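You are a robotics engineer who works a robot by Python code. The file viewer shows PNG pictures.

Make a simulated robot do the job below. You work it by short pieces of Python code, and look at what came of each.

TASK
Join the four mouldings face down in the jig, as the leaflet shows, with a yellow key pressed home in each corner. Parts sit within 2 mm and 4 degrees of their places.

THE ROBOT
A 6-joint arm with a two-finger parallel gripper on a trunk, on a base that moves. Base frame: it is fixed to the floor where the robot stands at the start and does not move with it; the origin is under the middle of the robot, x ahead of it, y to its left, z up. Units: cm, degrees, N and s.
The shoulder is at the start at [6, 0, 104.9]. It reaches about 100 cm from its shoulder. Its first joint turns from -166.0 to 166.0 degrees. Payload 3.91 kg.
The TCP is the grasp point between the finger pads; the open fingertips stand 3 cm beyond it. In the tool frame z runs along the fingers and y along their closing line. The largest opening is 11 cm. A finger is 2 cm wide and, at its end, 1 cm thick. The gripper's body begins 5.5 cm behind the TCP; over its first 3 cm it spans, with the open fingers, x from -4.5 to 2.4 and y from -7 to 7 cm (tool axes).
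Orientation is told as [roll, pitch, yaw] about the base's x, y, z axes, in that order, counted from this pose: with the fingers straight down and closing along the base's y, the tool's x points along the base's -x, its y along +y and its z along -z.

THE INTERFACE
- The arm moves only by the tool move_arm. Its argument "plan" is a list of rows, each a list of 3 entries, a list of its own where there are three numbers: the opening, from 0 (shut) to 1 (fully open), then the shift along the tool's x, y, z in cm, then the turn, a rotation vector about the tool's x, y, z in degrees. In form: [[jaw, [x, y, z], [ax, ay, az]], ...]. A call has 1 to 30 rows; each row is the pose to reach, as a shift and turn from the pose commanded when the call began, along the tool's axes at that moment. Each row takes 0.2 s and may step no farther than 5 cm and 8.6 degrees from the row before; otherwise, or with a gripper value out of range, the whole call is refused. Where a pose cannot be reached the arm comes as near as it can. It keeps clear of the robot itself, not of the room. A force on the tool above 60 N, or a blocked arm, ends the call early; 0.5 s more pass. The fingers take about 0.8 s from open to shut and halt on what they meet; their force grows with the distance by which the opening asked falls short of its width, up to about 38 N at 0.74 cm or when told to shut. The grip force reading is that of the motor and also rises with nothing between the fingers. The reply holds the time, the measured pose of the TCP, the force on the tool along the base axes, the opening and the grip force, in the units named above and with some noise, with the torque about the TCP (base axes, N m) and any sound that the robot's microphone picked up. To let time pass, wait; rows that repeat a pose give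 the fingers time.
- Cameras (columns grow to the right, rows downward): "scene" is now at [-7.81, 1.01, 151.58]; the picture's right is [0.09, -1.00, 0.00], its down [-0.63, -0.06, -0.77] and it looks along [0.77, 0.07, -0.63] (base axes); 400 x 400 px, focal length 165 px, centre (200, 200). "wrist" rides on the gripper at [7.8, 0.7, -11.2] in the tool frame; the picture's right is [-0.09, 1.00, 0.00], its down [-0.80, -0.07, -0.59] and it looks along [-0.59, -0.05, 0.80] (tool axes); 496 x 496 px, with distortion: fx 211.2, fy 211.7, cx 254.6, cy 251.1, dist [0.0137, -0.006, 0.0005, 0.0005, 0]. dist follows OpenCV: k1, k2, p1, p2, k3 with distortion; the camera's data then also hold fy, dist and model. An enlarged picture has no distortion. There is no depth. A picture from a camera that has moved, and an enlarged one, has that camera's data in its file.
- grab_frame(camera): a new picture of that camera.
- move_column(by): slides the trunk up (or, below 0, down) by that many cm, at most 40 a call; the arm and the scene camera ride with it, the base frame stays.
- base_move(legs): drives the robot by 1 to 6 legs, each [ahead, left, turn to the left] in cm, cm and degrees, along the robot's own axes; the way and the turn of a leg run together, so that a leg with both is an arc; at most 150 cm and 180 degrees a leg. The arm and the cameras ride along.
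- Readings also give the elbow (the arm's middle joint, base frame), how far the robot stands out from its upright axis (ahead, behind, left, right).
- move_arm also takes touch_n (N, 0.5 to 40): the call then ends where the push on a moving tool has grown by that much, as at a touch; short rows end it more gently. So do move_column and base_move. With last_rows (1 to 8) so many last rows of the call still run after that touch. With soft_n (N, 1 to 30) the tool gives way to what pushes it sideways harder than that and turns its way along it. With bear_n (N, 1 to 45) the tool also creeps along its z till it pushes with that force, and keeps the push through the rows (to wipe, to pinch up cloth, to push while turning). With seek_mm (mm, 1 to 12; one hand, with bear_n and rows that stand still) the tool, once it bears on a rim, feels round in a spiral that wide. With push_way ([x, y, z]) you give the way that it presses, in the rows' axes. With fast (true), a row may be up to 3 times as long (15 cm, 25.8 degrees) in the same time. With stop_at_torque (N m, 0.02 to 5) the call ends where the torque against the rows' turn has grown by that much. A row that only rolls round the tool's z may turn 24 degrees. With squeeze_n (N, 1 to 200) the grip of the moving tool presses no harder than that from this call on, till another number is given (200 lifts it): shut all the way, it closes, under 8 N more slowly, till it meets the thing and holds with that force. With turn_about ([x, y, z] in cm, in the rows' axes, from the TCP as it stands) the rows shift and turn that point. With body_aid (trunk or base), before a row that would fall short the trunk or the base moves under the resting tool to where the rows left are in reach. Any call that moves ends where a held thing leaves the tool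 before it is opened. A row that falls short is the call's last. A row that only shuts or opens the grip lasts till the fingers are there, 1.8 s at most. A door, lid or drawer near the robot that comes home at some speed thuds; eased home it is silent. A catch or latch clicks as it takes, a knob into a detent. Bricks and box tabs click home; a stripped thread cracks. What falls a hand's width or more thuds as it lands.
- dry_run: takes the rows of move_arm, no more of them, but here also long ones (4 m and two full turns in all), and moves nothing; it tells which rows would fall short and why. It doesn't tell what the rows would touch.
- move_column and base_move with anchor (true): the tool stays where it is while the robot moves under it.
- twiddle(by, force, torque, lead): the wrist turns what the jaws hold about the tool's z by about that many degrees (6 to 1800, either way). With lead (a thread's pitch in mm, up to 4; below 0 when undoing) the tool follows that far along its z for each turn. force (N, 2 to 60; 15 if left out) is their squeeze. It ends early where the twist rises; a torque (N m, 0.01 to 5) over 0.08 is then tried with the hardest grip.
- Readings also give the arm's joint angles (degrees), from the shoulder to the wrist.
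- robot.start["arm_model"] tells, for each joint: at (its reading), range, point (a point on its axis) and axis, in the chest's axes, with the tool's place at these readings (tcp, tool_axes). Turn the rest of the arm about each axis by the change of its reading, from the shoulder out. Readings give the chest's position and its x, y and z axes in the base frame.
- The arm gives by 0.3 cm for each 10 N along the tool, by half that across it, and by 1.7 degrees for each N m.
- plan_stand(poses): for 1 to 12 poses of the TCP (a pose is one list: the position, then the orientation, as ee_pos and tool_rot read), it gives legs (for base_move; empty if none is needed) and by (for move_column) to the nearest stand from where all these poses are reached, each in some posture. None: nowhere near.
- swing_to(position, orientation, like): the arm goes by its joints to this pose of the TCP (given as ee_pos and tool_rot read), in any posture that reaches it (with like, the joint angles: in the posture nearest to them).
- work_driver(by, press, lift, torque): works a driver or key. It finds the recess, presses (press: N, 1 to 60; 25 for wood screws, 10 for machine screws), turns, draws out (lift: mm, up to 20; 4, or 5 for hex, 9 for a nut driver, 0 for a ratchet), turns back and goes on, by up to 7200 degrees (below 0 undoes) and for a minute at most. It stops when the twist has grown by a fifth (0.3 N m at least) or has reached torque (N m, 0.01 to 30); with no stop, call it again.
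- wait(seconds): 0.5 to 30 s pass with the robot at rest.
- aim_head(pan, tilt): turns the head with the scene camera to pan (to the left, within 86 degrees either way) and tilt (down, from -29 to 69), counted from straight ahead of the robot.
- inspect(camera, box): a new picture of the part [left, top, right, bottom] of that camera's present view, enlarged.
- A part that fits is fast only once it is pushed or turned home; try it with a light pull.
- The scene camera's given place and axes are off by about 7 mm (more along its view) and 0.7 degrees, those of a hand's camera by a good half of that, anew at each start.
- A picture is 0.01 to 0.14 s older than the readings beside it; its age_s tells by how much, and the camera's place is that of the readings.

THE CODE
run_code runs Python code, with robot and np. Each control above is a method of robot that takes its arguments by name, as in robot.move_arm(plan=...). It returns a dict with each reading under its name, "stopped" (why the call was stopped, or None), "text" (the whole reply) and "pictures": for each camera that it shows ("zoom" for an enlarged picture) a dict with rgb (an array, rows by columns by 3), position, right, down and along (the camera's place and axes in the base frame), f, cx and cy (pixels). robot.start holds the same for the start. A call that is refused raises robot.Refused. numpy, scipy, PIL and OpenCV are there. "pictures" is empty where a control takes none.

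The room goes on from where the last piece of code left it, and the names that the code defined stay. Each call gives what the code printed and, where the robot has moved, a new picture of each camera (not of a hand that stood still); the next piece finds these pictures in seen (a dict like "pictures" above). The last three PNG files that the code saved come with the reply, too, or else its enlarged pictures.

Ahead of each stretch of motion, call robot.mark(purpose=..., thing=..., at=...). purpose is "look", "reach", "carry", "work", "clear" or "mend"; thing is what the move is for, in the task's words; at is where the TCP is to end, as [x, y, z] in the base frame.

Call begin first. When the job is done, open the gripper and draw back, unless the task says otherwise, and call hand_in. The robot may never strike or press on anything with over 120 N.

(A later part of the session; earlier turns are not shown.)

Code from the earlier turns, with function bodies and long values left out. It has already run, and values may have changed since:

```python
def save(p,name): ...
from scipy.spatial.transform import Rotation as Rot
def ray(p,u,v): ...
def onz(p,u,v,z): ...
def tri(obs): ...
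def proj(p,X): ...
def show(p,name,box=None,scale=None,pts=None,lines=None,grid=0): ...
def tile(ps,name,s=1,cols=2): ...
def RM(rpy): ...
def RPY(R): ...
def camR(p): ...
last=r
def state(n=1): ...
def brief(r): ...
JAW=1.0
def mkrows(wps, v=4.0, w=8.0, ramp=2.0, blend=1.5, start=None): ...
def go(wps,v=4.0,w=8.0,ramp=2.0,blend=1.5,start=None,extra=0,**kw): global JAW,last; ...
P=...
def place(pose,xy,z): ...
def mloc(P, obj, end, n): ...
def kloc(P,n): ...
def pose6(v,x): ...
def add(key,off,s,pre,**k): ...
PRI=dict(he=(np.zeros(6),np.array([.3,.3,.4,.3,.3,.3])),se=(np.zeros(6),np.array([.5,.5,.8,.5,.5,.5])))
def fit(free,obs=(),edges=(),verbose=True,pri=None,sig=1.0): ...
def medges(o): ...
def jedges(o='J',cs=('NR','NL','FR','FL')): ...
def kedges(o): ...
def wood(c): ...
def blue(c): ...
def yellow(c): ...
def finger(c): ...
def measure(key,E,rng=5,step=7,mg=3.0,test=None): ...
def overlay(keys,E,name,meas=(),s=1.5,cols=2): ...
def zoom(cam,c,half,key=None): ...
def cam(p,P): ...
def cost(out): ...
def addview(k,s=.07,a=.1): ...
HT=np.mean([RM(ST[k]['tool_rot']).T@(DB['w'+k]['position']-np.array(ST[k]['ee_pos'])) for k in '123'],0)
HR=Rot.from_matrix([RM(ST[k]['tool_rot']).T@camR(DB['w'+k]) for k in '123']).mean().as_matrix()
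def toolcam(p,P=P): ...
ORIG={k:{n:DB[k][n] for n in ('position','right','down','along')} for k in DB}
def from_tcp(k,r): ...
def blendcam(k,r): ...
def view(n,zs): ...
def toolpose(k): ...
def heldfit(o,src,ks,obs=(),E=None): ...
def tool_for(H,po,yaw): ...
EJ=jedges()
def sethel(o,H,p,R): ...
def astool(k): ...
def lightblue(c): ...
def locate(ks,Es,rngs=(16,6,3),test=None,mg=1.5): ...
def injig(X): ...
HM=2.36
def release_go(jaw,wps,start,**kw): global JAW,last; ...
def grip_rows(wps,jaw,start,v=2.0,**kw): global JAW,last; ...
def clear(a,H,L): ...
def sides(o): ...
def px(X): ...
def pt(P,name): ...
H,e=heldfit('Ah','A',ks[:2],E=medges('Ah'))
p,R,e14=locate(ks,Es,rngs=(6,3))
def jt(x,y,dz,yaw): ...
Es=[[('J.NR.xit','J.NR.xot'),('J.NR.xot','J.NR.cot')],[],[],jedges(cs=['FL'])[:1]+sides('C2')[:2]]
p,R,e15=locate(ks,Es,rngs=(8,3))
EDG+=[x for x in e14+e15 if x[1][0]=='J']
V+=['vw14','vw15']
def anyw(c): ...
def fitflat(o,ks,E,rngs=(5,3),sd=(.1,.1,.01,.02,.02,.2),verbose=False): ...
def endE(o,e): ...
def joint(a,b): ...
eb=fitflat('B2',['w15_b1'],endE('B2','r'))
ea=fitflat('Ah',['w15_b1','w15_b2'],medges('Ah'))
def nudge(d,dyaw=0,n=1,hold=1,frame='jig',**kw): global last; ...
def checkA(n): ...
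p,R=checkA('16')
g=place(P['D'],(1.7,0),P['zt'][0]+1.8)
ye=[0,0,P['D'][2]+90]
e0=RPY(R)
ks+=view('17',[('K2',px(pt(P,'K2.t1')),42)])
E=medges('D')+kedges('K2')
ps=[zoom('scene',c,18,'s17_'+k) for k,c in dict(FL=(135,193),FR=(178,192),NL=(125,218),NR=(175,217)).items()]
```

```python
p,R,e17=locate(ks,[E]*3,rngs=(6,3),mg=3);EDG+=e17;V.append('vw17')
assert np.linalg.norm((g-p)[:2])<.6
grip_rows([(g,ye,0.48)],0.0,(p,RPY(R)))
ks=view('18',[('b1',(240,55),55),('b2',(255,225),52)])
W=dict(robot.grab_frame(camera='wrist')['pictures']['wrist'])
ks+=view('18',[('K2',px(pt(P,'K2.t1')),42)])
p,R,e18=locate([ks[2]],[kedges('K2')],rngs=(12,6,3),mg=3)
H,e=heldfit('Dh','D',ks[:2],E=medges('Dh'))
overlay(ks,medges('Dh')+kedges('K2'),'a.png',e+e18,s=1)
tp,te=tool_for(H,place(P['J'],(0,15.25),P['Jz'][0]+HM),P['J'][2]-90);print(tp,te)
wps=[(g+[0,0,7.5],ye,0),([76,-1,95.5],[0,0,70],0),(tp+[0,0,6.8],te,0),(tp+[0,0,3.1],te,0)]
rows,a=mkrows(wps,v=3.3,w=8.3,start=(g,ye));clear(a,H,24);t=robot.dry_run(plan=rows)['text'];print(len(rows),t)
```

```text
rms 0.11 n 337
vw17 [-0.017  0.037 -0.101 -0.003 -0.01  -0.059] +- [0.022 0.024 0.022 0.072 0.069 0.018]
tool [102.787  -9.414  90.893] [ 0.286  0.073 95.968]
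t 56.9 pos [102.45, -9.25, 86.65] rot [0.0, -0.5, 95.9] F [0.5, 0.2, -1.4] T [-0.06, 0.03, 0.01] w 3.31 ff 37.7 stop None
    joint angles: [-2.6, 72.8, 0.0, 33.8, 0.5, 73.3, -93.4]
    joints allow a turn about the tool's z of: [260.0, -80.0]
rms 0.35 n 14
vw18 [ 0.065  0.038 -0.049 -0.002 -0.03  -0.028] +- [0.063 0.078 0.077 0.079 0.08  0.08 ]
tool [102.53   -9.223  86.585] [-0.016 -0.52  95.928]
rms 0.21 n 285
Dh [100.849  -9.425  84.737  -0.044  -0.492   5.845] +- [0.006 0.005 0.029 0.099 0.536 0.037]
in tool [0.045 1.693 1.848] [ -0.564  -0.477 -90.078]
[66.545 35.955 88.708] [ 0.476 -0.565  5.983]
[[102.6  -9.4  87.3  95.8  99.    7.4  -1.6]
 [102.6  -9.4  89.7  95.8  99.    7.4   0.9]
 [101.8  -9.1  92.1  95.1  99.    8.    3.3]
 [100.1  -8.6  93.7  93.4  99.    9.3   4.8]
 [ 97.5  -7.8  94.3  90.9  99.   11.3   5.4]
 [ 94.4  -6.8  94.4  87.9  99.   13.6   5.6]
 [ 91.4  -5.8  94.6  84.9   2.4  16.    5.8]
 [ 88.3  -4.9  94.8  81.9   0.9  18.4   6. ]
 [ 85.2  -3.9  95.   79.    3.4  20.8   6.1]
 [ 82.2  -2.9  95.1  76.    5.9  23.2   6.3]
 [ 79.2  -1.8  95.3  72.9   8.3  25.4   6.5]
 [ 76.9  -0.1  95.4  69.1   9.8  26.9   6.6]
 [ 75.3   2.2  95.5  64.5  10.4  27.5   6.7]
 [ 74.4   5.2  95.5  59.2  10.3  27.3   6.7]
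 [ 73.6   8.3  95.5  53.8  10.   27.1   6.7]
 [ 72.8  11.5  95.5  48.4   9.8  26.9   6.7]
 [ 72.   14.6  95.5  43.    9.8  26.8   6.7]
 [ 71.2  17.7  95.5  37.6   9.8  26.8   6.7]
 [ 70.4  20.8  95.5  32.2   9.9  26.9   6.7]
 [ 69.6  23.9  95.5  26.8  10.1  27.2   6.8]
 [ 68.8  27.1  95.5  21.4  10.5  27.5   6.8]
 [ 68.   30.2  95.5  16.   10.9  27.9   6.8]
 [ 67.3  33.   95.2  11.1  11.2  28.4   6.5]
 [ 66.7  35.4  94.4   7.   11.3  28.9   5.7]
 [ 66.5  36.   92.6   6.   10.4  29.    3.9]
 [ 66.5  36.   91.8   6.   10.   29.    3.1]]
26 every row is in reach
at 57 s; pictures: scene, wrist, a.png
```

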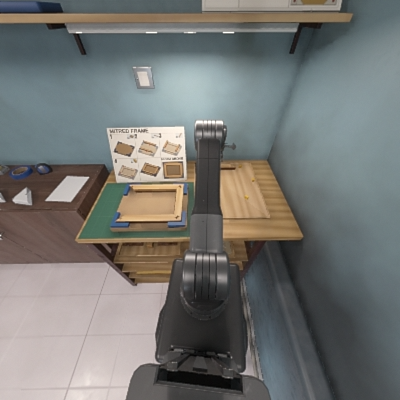

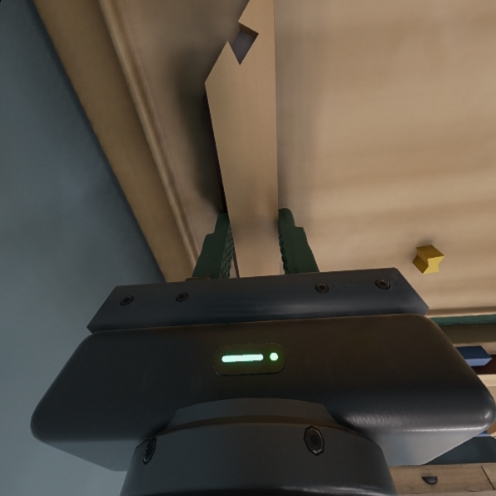

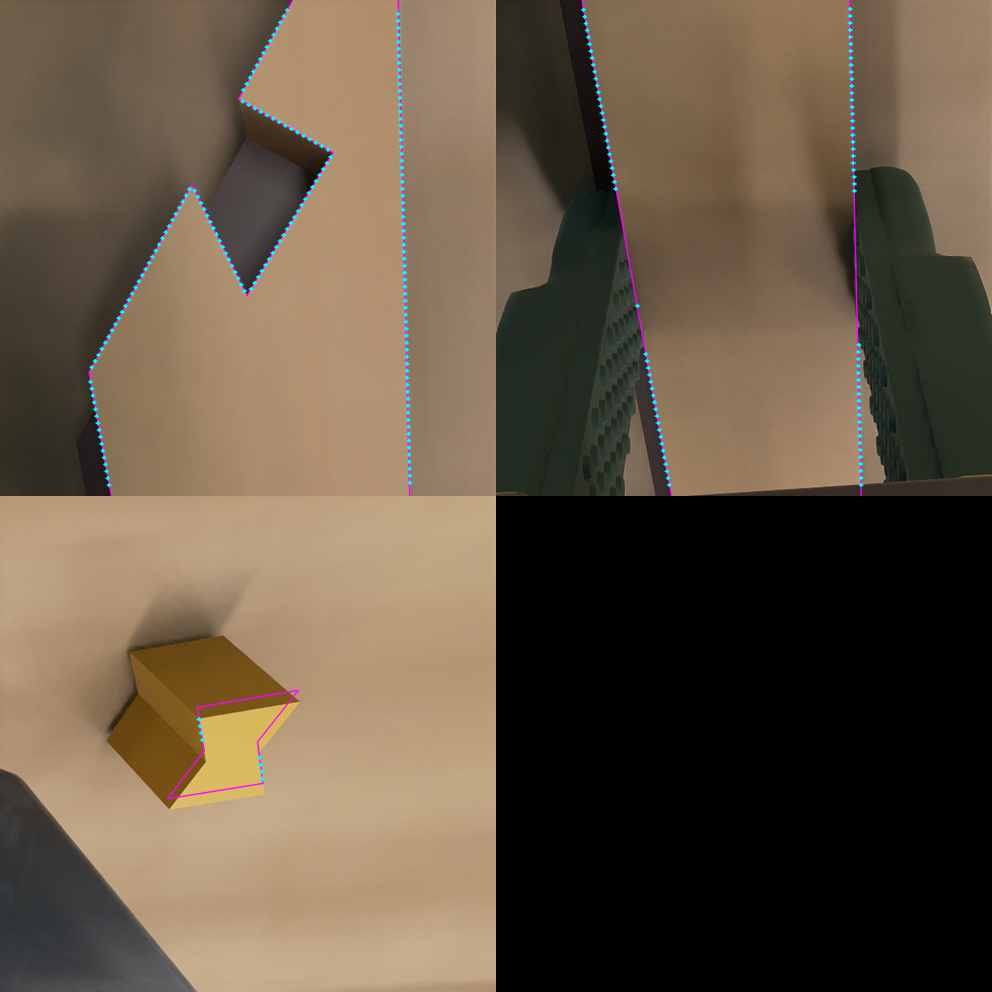

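```python
o=ORIG[ks[0]];Rc=camR(o)@HR.T;print('cam-based',o['position']-Rc@HT,RPY(Rc))
ob=[(ks[2],'K2.'+n,u,v-496) for n,(u,v) in dict(t3=(200,718),t2=(299,701),t0=(264,794),t5=(169,809)).items()]
PRI['vw18']=(np.zeros(6),np.array([.1]*3+[.3]*3))
fit(['vw18'],ob,verbose=False);e18=measure(ks[2],kedges('K2'),rng=3);fit(['vw18'],ob,e18)
p,R=toolpose(ks[0]);print(p,RPY(R))
def inhand(o,ks,E,H,sd=(.3,.05,.3,.1,1,.3),rngs=(6,3),test=anyw,verbose=True):
    # fit in the tool frame; pose as euler of H
    tk=[astool(k) for k in ks];P[o]=np.r_[H[0],Rot.from_matrix(H[1]).as_euler('xyz',degrees=True)]
    pr={o:(P[o].copy(),np.array(sd))}
    for rg in rngs:
        e=sum([measure(k,E,rng=rg,test=test) for k in tk],[]);fit([o],(),e,verbose=verbose and rg==rngs[-1],pri=pr)
    return (P[o][:3].copy(),Rot.from_euler('xyz',P[o][3:],degrees=True).as_matrix()),e,tk
H0=(H[0],Rot.from_euler('xyz',[180,0,-90],degrees=True).as_matrix())
H,e,tk=inhand('Dt',ks[:2],medges('Dt'),H0,sd=(.3,.05,.3,1,.15,.3),rngs=(8,3))
tp,te=tool_for(H,place(P['J'],(0,15.25),P['Jz'][0]+HM),P['J'][2]-90);print(tp,te)
wps=[(g+[0,0,7.5],ye,0),([76,-6,95.5],[0,0,70],0),(tp+[0,0,6.8],te,0),(tp+[0,0,3.1],te,0)]
rows,a=mkrows(wps,v=3.3,w=8.3,start=(g,ye));clear(a,H,24);t=robot.dry_run(plan=rows)['text'];print(len(rows),t)
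```

```text
cam-based [102.469  -9.293  86.59 ] [ 0.028 -0.551 96.012]
rms 0.3 n 67
vw18 [ 0.086 -0.028 -0.061 -0.166 -0.18   0.077] +- [0.076 0.071 0.09  0.187 0.209 0.167]
[102.565  -9.322  86.55 ] [-0.148 -0.342 96.034]
rms 0.08 n 286
Dt [  0.041   1.692   1.801 179.519   0.012 -89.914] +- [0.005 0.006 0.04  0.288 0.149 0.036]
[66.542 35.971 88.674] [ 0.011 -0.481  5.99 ]
[[102.6  -9.4  87.3  95.8  99.    7.4  -1.5]
 [102.6  -9.4  89.7  95.8  99.    7.4   0.9]
 [101.8  -9.3  92.2  95.   99.    8.1   3.4]
 [100.   -9.   93.7  93.3  99.    9.5   4.9]
 [ 97.2  -8.7  94.3  90.6  99.   11.6   5.5]
 [ 94.   -8.3  94.5  87.5  99.   14.2   5.7]
 [ 90.8  -7.9  94.7  84.3  99.   16.7   5.9]
 [ 87.6  -7.5  94.8  81.2  99.   19.3   6.1]
 [ 84.3  -7.1  95.   78.1  99.   21.8   6.2]
 [ 81.1  -6.6  95.2  75.   10.9  24.4   6.4]
 [ 78.3  -5.8  95.4  71.6  13.1  26.5   6.6]
 [ 76.3  -4.1  95.5  67.7  10.7  27.7   6.7]
 [ 75.   -1.5  95.5  63.2  11.   28.    6.7]
 [ 74.3   1.6  95.5  58.4  10.7  27.7   6.7]
 [ 73.6   4.8  95.5  53.6  10.4  27.4   6.7]
 [ 72.9   7.9  95.5  48.8  10.2  27.2   6.8]
 [ 72.1  11.1  95.5  43.9  10.1  27.1   6.8]
 [ 71.4  14.3  95.5  39.1  10.   27.1   6.8]
 [ 70.7  17.4  95.5  34.3  10.1  27.1   6.8]
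 [ 70.   20.6  95.5  29.4  10.2  27.2   6.8]
 [ 69.3  23.8  95.5  24.6  10.4  27.4   6.8]
 [ 68.6  26.9  95.5  19.8  10.7  27.7   6.8]
 [ 67.9  30.1  95.5  15.   11.1  28.1   6.8]
 [ 67.2  33.   95.2  10.6  11.3  28.5   6.5]
 [ 66.7  35.3  94.4   6.9  11.3  28.9   5.7]
 [ 66.5  36.   92.6   6.   10.4  29.    3.9]
 [ 66.5  36.   91.8   6.   10.   29.    3.1]]
27 every row is in reach
at 57 s; pictures: scene, wrist
```

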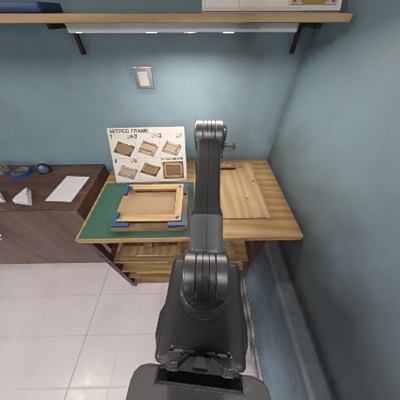

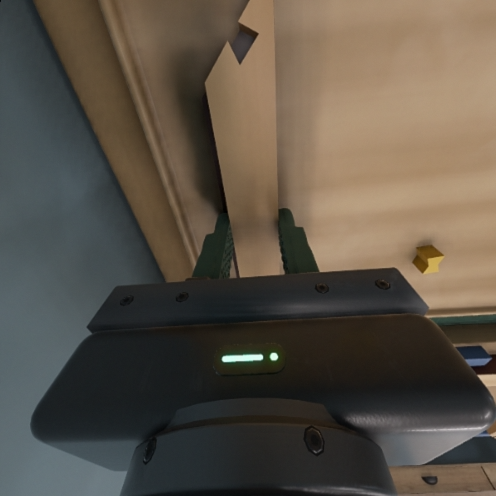

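```python
robot.mark(purpose='carry',thing='second short moulding',at=tp.round(1).tolist())
go(wps,v=3.3,w=8.3,start=(g,ye))
ks=view('19',[('j',(300,75),75),('b1',(240,55),55),('b2',(255,225),52),('C',(60,300),55),('B',(130,70),70)])
p,R=toolpose(ks[0]);sethel('Dh',H,p,R)
overlay(ks[:4],EJ+medges('Dh')+medges('B2')+medges('C2')+medges('A2'),'a.png')
```

```text
t 63.4 pos [66.32, 35.86, 91.89] rot [0.2, -0.8, 6.1] F [0.1, -0.3, -0.7] T [0.0, 0.02, -0.03] w 3.31 ff 38.0 stop None
    joint angles: [-55.6, 48.2, 0.0, 76.8, -0.6, 54.3, 50.0]
    joints allow a turn about the tool's z of: [120.0, -220.0]
at 63 s; pictures: scene, wrist, a.png
```

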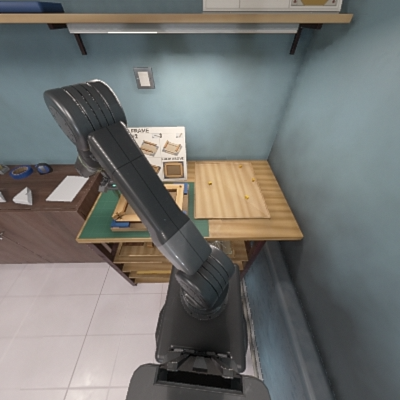

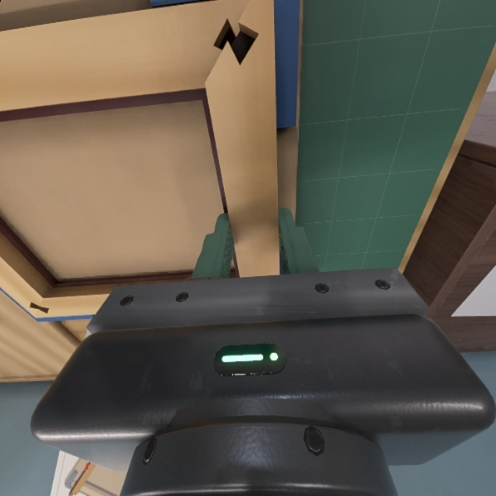

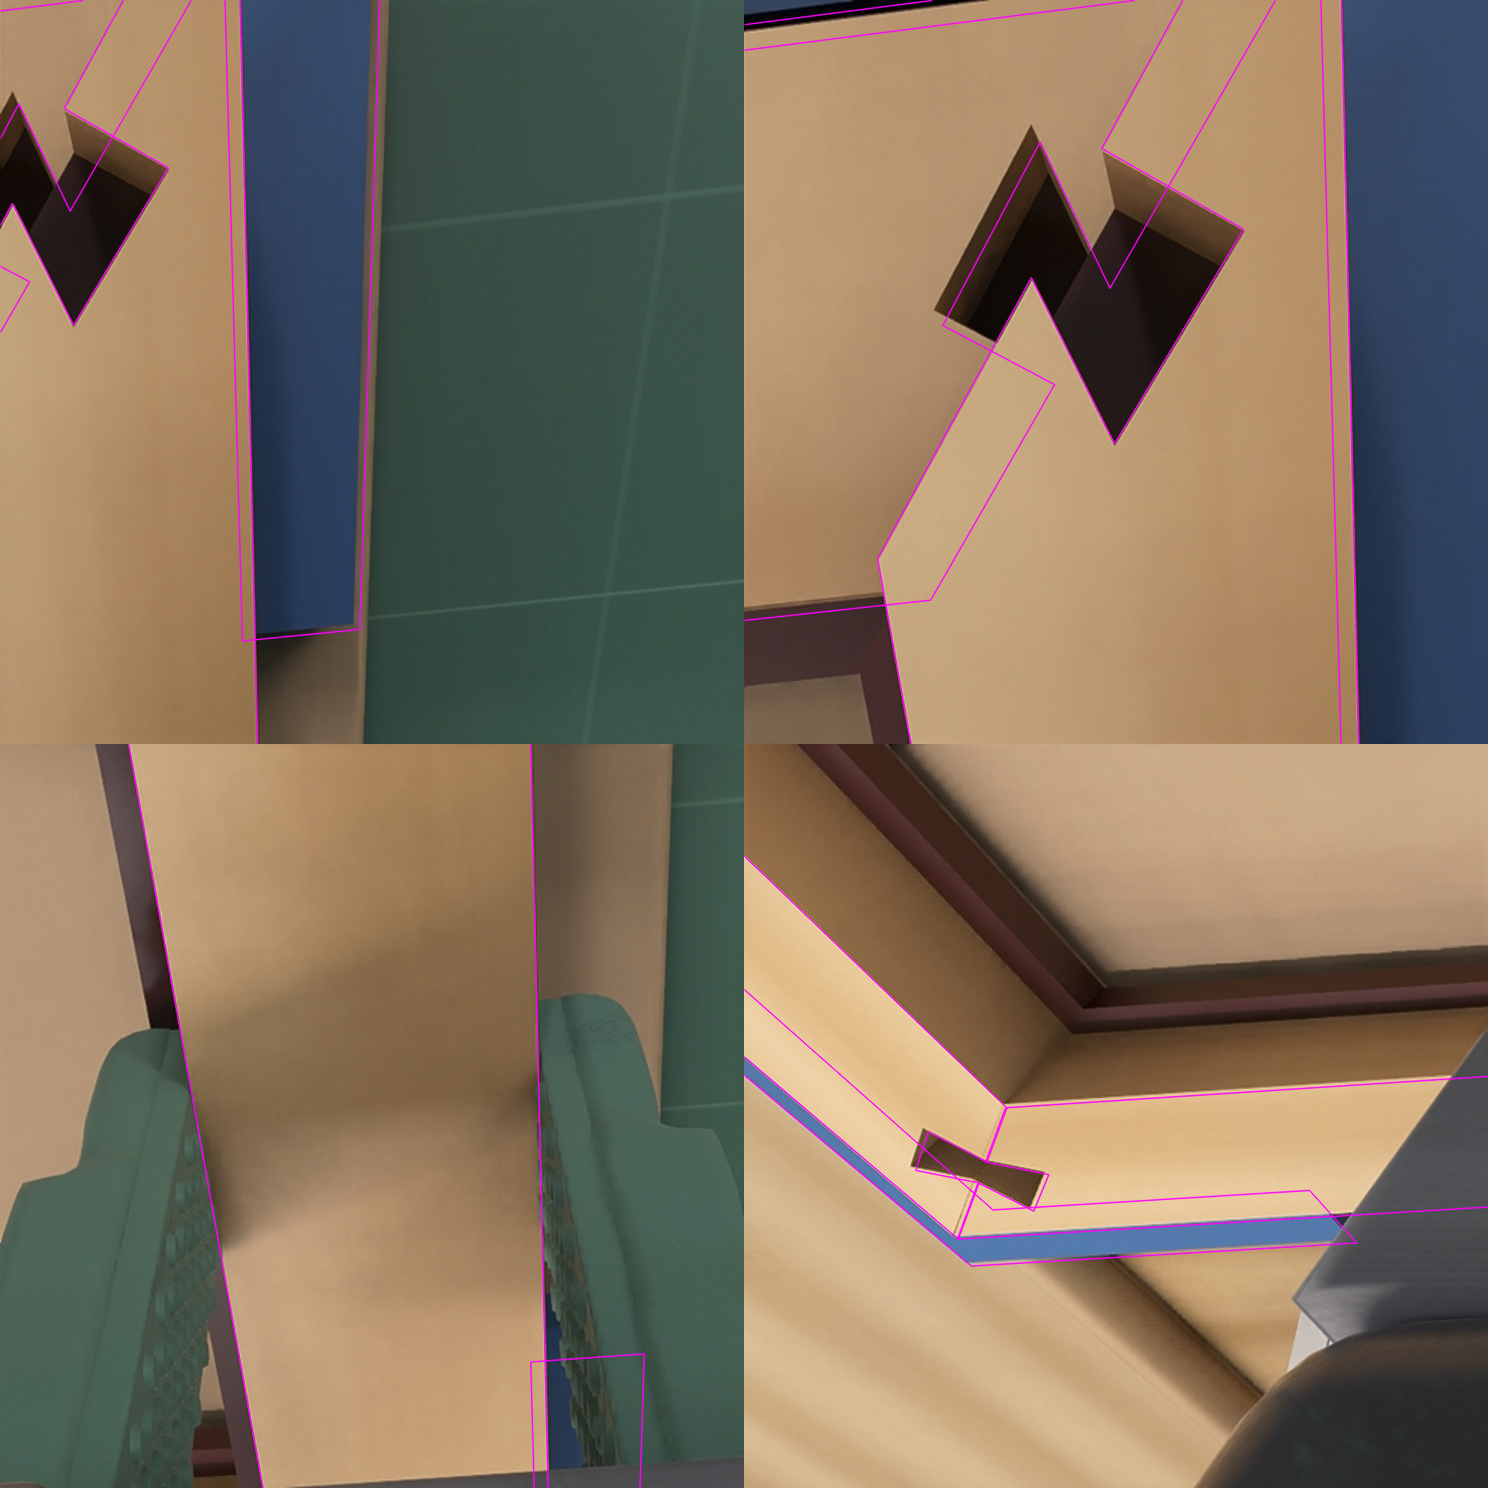

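```python
Es=[[('J.NL.xit','J.NL.xot'),('J.NL.xot','J.NL.cot')],endE('B2','l')[1:4]+[('B2.l.tip','B2.r.tip')],[],[('J.FR.cot','J.FR.yot'),('J.FR.cot','J.FR.xot')]+sides('C2')[:2]+sides('A2')[:2]+endE('A2','r')[1:4]+endE('C2','l')[1:4],[('B2.l.tip','B2.r.tip'),('J.NL.yit','J.NL.cit')]]
p,R,e19=locate(ks,Es,rngs=(14,6,3))
def flatpri(*os,sd=(.03,.03,.01,.02,.02,.06)): return {o:(P[o].copy(),np.array(sd)) for o in os}
out=fit(['vw19','B2','C2','A2'],(),e19,pri=flatpri('B2','C2','A2'),verbose=False)
for e,o in zip(e19,out): print(e[:3],len(o),round(np.mean(o)/e[4],2))
p,R=toolpose(ks[0]);print(p,RPY(R))
H,e,tk=inhand('Dt',ks[1:3],endE('Dt','r')[1:4]+sides('Dt')[:2],H,sd=(.1,.05,.05,.2,.1,.3),rngs=(3,))
sethel('Dh',H,p,R)
for o in ('B2','C2','A2','Dh'): print(o,injig(P[o]),P[o][3:]-[0,0,P['J'][2]])
joint('A2.r','C2.l');joint('A2.l','B2.r')
overlay([ks[0],ks[1],ks[3],ks[4]],EJ+medges('Dh')+medges('B2')+medges('C2')+medges('A2'),'a.png',e19)
```

```text
rms 0.31 n 356
vw19 [ 0.096  0.074  0.018 -0.013  0.014 -0.045] +- [0.018 0.016 0.019 0.052 0.056 0.015]
tool [66.393 35.949 91.924] [ 0.137 -0.77   6.074]
('w19_j', 'J.NL.xit', 'J.NL.xot') 8 0.08
('w19_j', 'J.NL.xot', 'J.NL.cot') 58 -0.19
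('w19_b1', 'B2.l.n1', 'B2.l.w1') 13 0.04
('w19_b1', 'B2.l.w1', 'B2.l.w2') 19 -0.07
('w19_b1', 'B2.l.w2', 'B2.l.n2') 7 0.06
('w19_b1', 'B2.l.tip', 'B2.r.tip') 15 0.18
('w19_C', 'J.FR.cot', 'J.FR.yot') 35 0.02
('w19_C', 'J.FR.cot', 'J.FR.xot') 26 0.01
('w19_C', 'C2.l.inn', 'C2.r.inn') 43 -0.15
('w19_C', 'A2.l.inn', 'A2.r.inn') 31 -0.52
('w19_C', 'A2.r.n1', 'A2.r.w1') 5 -0.01
('w19_C', 'A2.r.w1', 'A2.r.w2') 3 -0.2
('w19_C', 'A2.r.w2', 'A2.r.n2') 5 0.37
('w19_C', 'C2.l.n1', 'C2.l.w1') 5 -0.07
('w19_C', 'C2.l.w1', 'C2.l.w2') 3 0.08
('w19_C', 'C2.l.w2', 'C2.l.n2') 5 -0.28
('w19_B', 'B2.l.tip', 'B2.r.tip') 69 -0.08
[66.356 35.969 91.952] [ 0.161 -0.773  6.105]
rms 0.09 n 152
Dt [  0.031   1.692   1.8   179.493   0.016 -89.902] +- [0.006 0.006 0.027 0.169 0.1   0.042]
B2 [-12.051   0.049   2.366] [0.002 0.    0.014]
C2 [12.038 -0.056  2.367] [   0.001    0.    -179.992]
A2 [  0.02  -15.031   2.358] [-0.002  0.001 89.918]
Dh [-0.169 15.272  5.643] [  0.266   0.146 -89.895]
A2.r C2.l shear 0.020 gap 0.005 dz -0.008
A2.l B2.r shear 0.003 gap 0.096 dz -0.007
at 63 s; pictures: a.png
```

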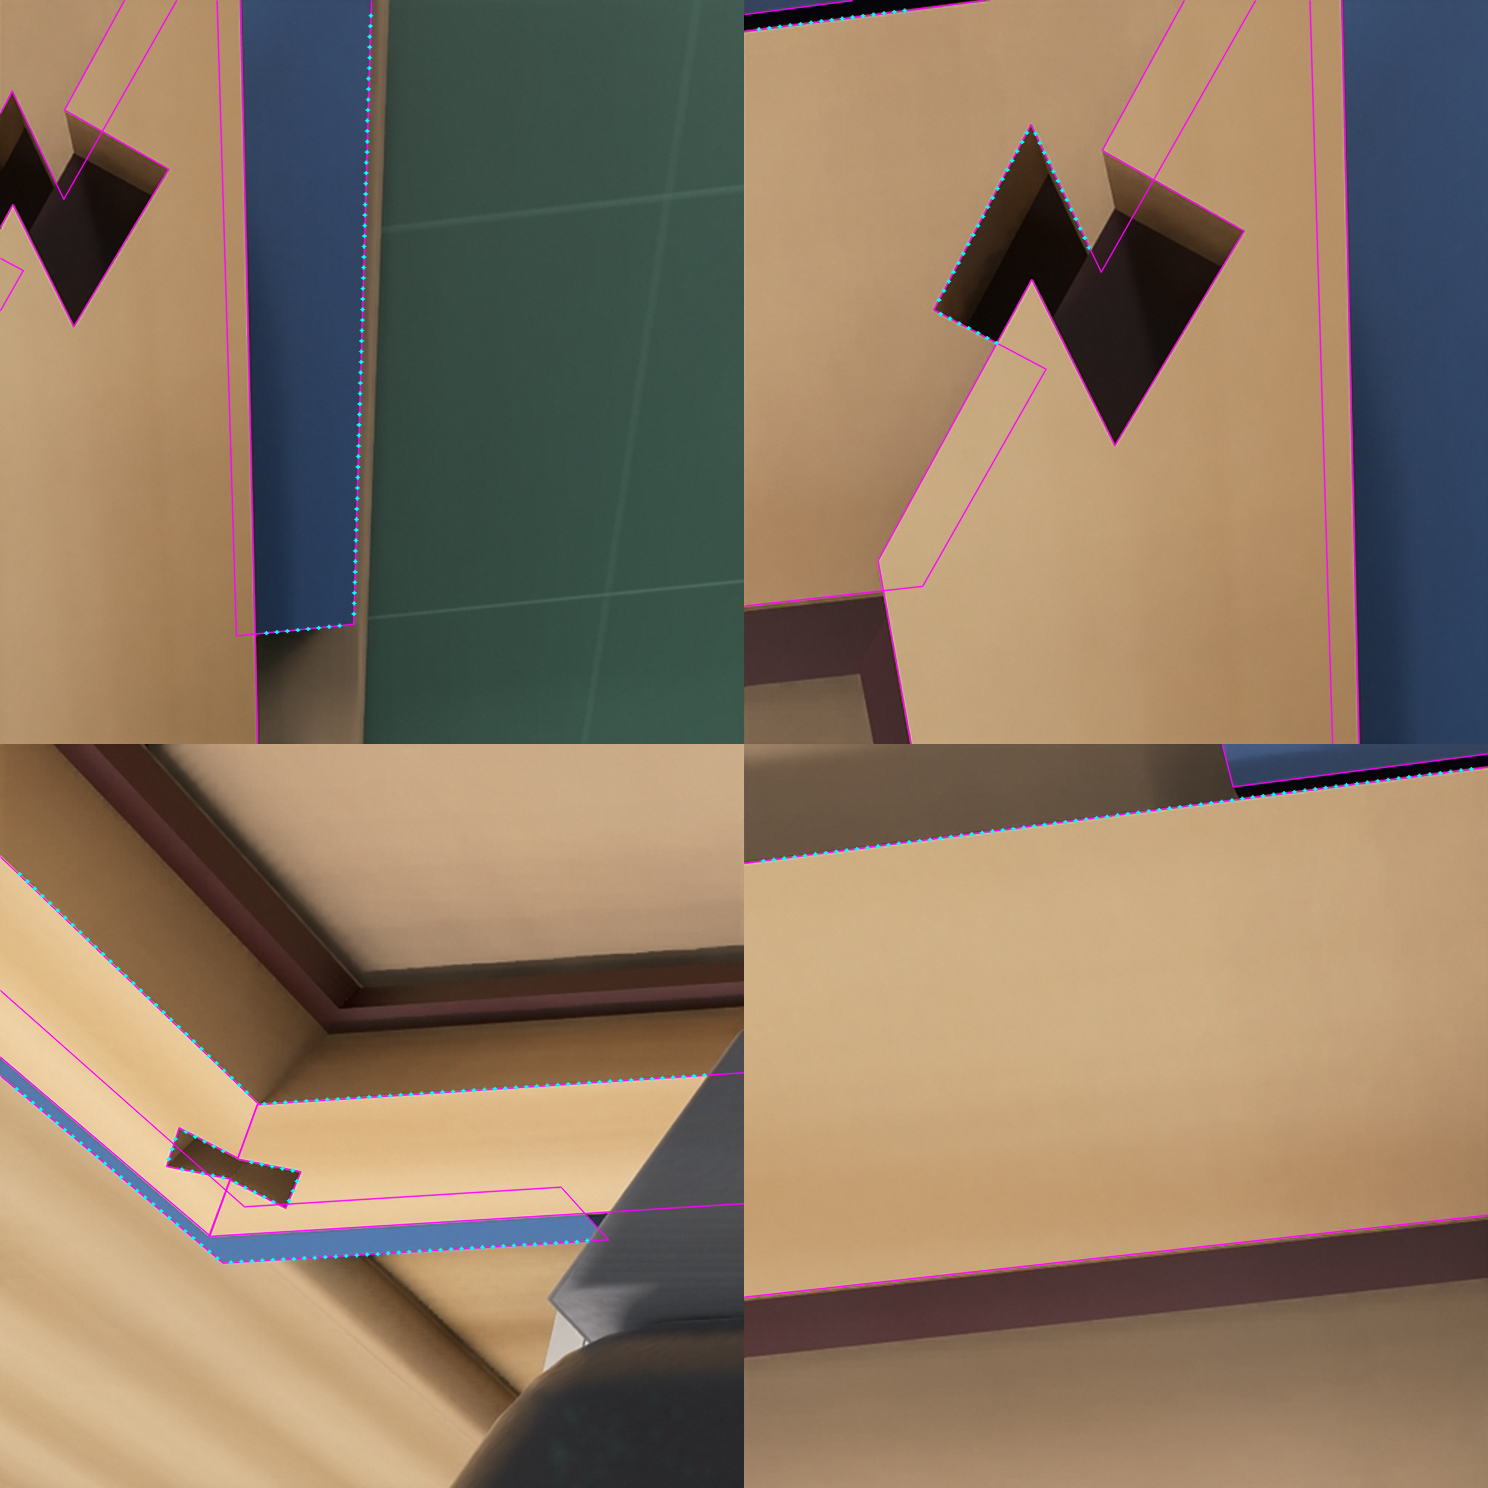

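```python
go([jt(.03,15.23,2.6,-90),jt(.02,15.22,1.5,-90),jt(-.02,15.05,.6,-90),jt(-.045,15.045,-.03,-90)],v=0.45,ramp=1,blend=.3,start=(p,RPY(R)),touch_n=10,extra=1)
def checkD(n):
    ks=view(n,[('j',(300,80),80),('b1',(240,55),55),('b2',(255,225),52),('C',(48,325),48)])
    Es=[[('J.NL.xit','J.NL.xot'),('J.NL.xot','J.NL.cot')],[],[],[('J.FR.cot','J.FR.yot'),('J.FR.cot','J.FR.xot')]+sides('C2')[1:2]+sides('A2')[1:2]]
    p,R,e=locate(ks,Es,rngs=(12,6,3));sethel('Dh',H,p,R)
    eb=fitflat('B2',[ks[1]],endE('B2','l')[1:4],rngs=(8,3),sd=(.1,.1,.01,.02,.02,.03));ea=fitflat('Dh',ks[1:3],endE('Dh','r')[1:4]+sides('Dh')[:2])
    print(injig(P['B2']),P['B2'][5]-P['J'][2],injig(P['Dh']),P['Dh'][3:]-[0,0,P['J'][2]])
    joint('Dh.r','B2.l');joint('Dh.l','C2.r')
    overlay(ks,EJ+medges('Dh')+medges('B2')+medges('C2')+medges('A2'),'a.png',e+ea+eb);return p,R
p,R=checkD('20')
```

```text
t 65.8 pos [66.63, 35.8, 89.27] rot [-0.2, -0.8, 6.0] F [-1.0, -1.7, -0.9] T [-0.11, 0.01, -0.04] w 3.31 ff 38.2 stop stopped in row 9: the force on the tool changed by as much as was asked; the commanded pose now lies on the row's line, as far along as the tool got
    joint angles: [-55.4, 50.8, 0.0, 77.2, -1.0, 51.5, 50.1]
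    joints allow a turn about the tool's z of: [120.0, -220.0]
    stopped in row 9: the force on the tool changed by as much as was asked; the commanded pose now lies on the row's line, as far along as the tool got
rms 0.08 n 192
vw20 [ 0.027 -0.029  0.035 -0.015  0.01   0.015] +- [0.017 0.023 0.027 0.065 0.06  0.026]
tool [66.646 35.791 89.297] [-0.106 -0.858  6.051]
[-12.059   0.044   2.366] 0.014588020415903458 [ 0.109 15.056  2.911] [  0.364  -0.119 -89.953]
Dh.r B2.l shear 0.124 gap 0.126 dz 0.483
Dh.l C2.r shear -0.140 gap 0.029 dz 0.614
at 66 s; pictures: scene, wrist, a.png
```

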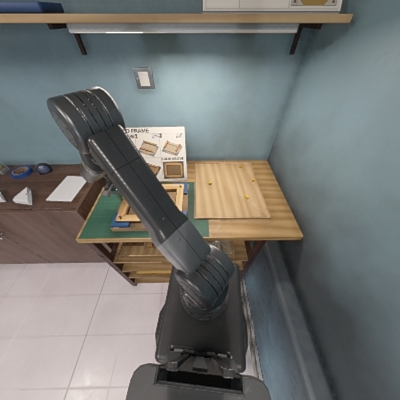

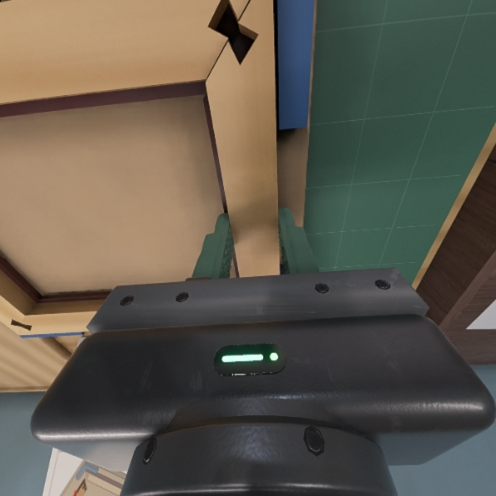

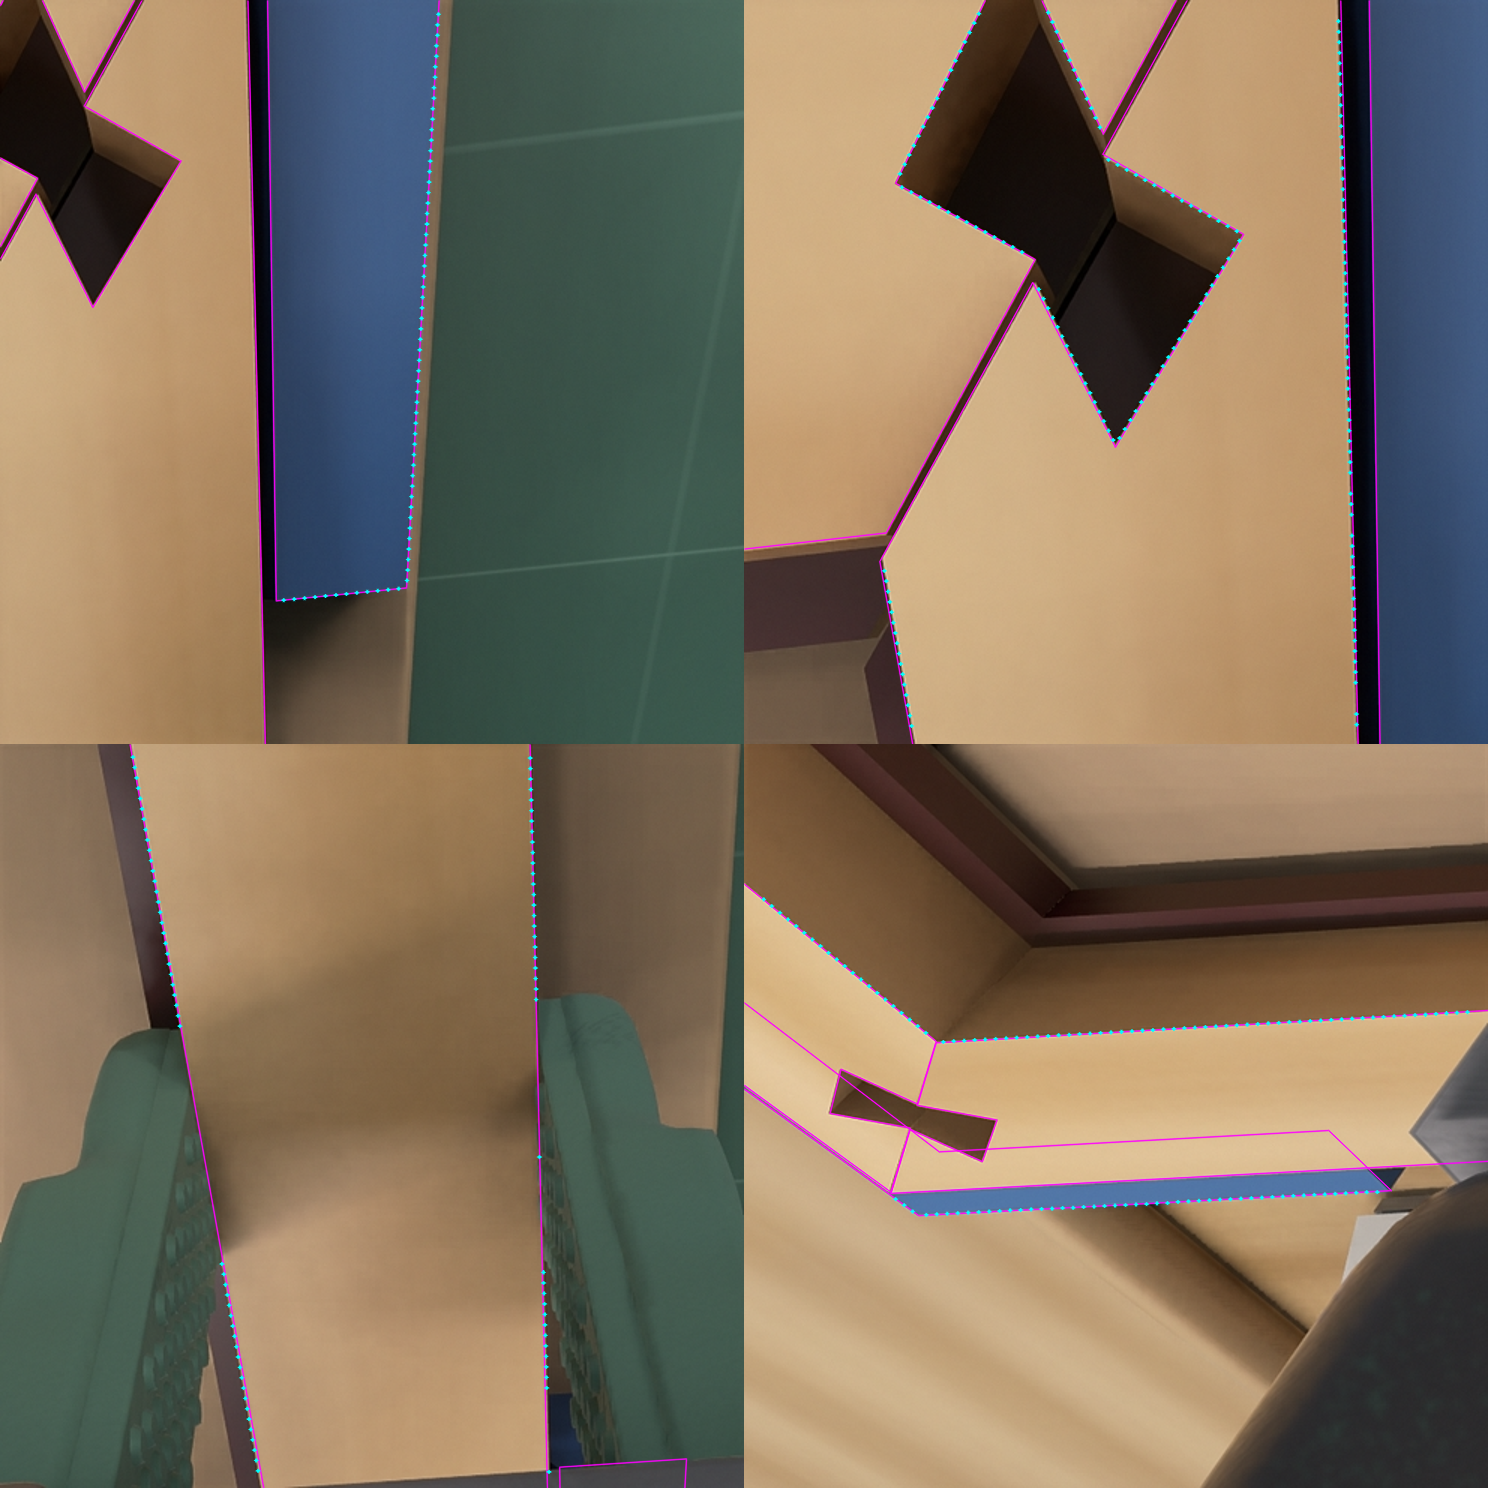

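```python
H,e,tk=inhand('Dt',['w20_b1','w20_b2'],endE('Dt','r')[1:4]+sides('Dt')[:2],H,sd=(.1,.05,.1,.3,.1,.3),rngs=(4,3))
go([jt(-.02,15.03,.5,-90),jt(-.03,15.03,-.03,-90)],v=0.2,ramp=1,blend=.3,start=(p,RPY(R)),touch_n=10,extra=1)
p,R=checkD('21')
```

```text
rms 0.25 n 227
Dt [  0.047   1.691   1.833 180.507   0.018 -89.908] +- [0.006 0.006 0.039 0.296 0.1   0.038]
t 67.1 pos [66.52, 35.77, 88.79] rot [0.0, 1.0, 6.0] F [1.4, -3.3, -0.1] T [-0.11, -0.05, -0.05] w 3.31 ff 38.6 stop None
    joint angles: [-54.9, 51.6, 0.0, 76.2, 1.0, 52.7, 48.5]
    joints allow a turn about the tool's z of: [120.0, -220.0]
rms 0.11 n 190
vw21 [ 0.084 -0.054 -0.033  0.001  0.006 -0.02 ] +- [0.017 0.022 0.026 0.064 0.06  0.025]
tool [66.583 35.768 88.736] [0.045 1.048 5.982]
[-12.059   0.041   2.367] 0.01452570732618419 [-0.035 15.044  2.391] [ -0.538   0.026 -90.023]
Dh.r B2.l shear 0.013 gap 0.023 dz 0.118
Dh.l C2.r shear -0.017 gap 0.118 dz -0.072
at 67 s; pictures: scene, wrist, a.png
```

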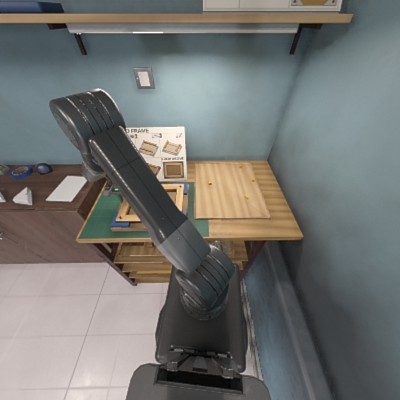

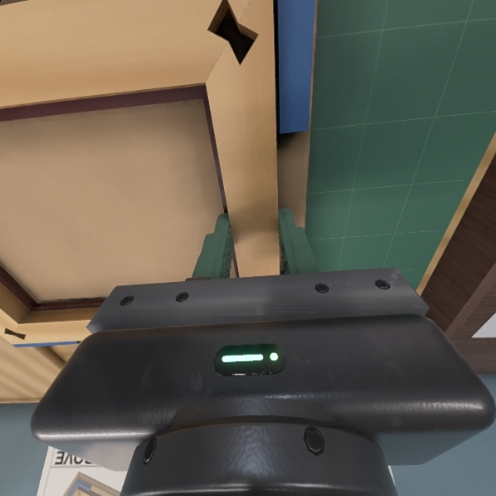

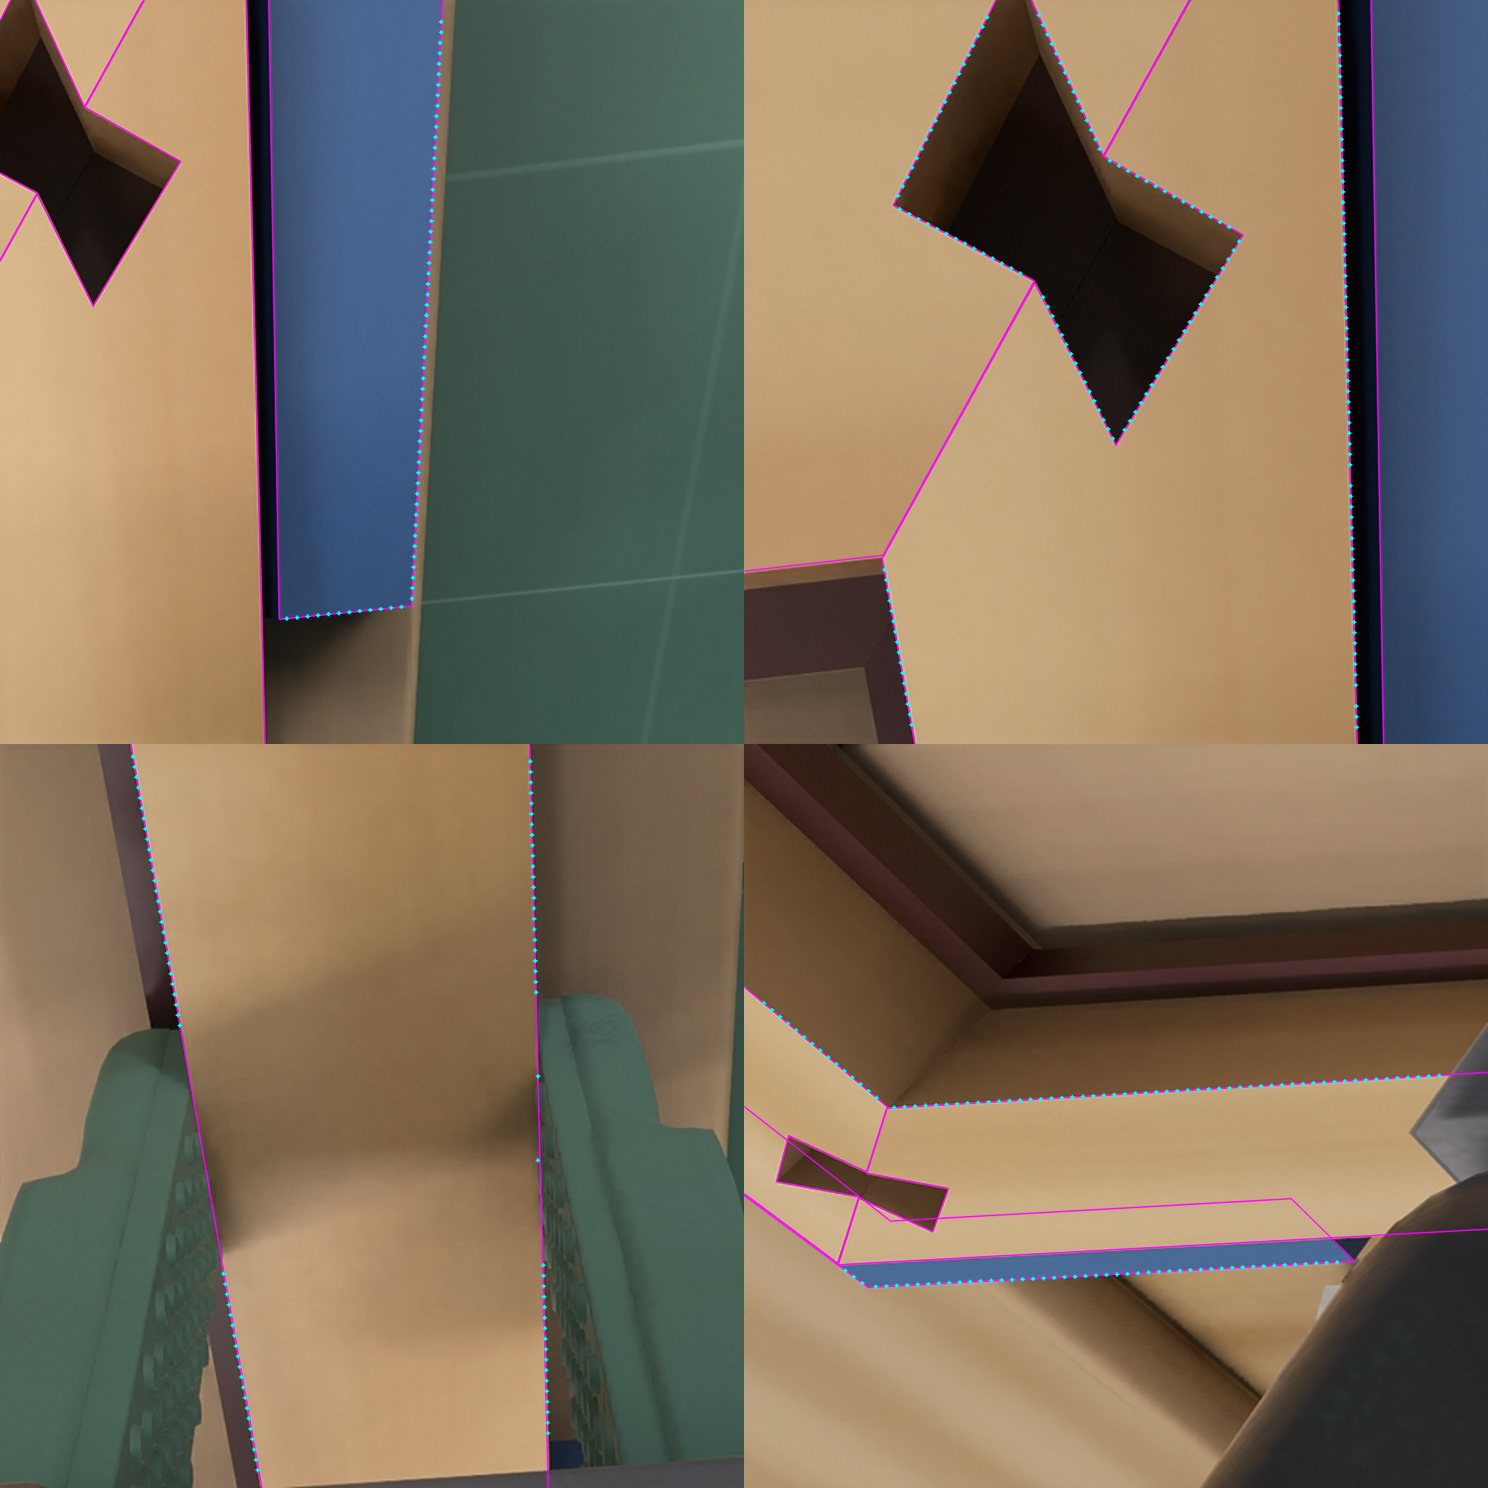

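```python
robot.mark(purpose='work',thing='second short moulding',at=[66.6,35.8,88.6])
e0=RPY(R)
go([(p+[0.0,-.04,-.12],e0+[0,-.55,0],0)],v=.3,ramp=.5,start=(p,e0),extra=1)
p,R=checkD('22')
```

```text
t 67.6 pos [66.53, 35.78, 88.78] rot [-0.2, 1.1, 6.0] F [-0.6, -3.1, 3.0] T [-0.09, 0.24, -0.01] w 3.31 ff 38.0 stop None
    joint angles: [-54.9, 51.7, 0.0, 76.1, 0.9, 52.9, 48.6]
    joints allow a turn about the tool's z of: [120.0, -220.0]
rms 0.11 n 192
vw22 [ 0.065 -0.007 -0.047  0.05   0.045  0.017] +- [0.018 0.023 0.027 0.07  0.064 0.025]
tool [66.592 35.784 88.709] [-0.159  1.077  5.972]
[-12.052   0.047   2.367] 0.014236364600892948 [-0.024 15.053  2.358] [ -0.568  -0.179 -90.03 ]
Dh.r B2.l shear 0.013 gap 0.028 dz 0.097
Dh.l C2.r shear -0.030 gap 0.116 dz -0.104
at 68 s; pictures: scene, wrist, a.png
```

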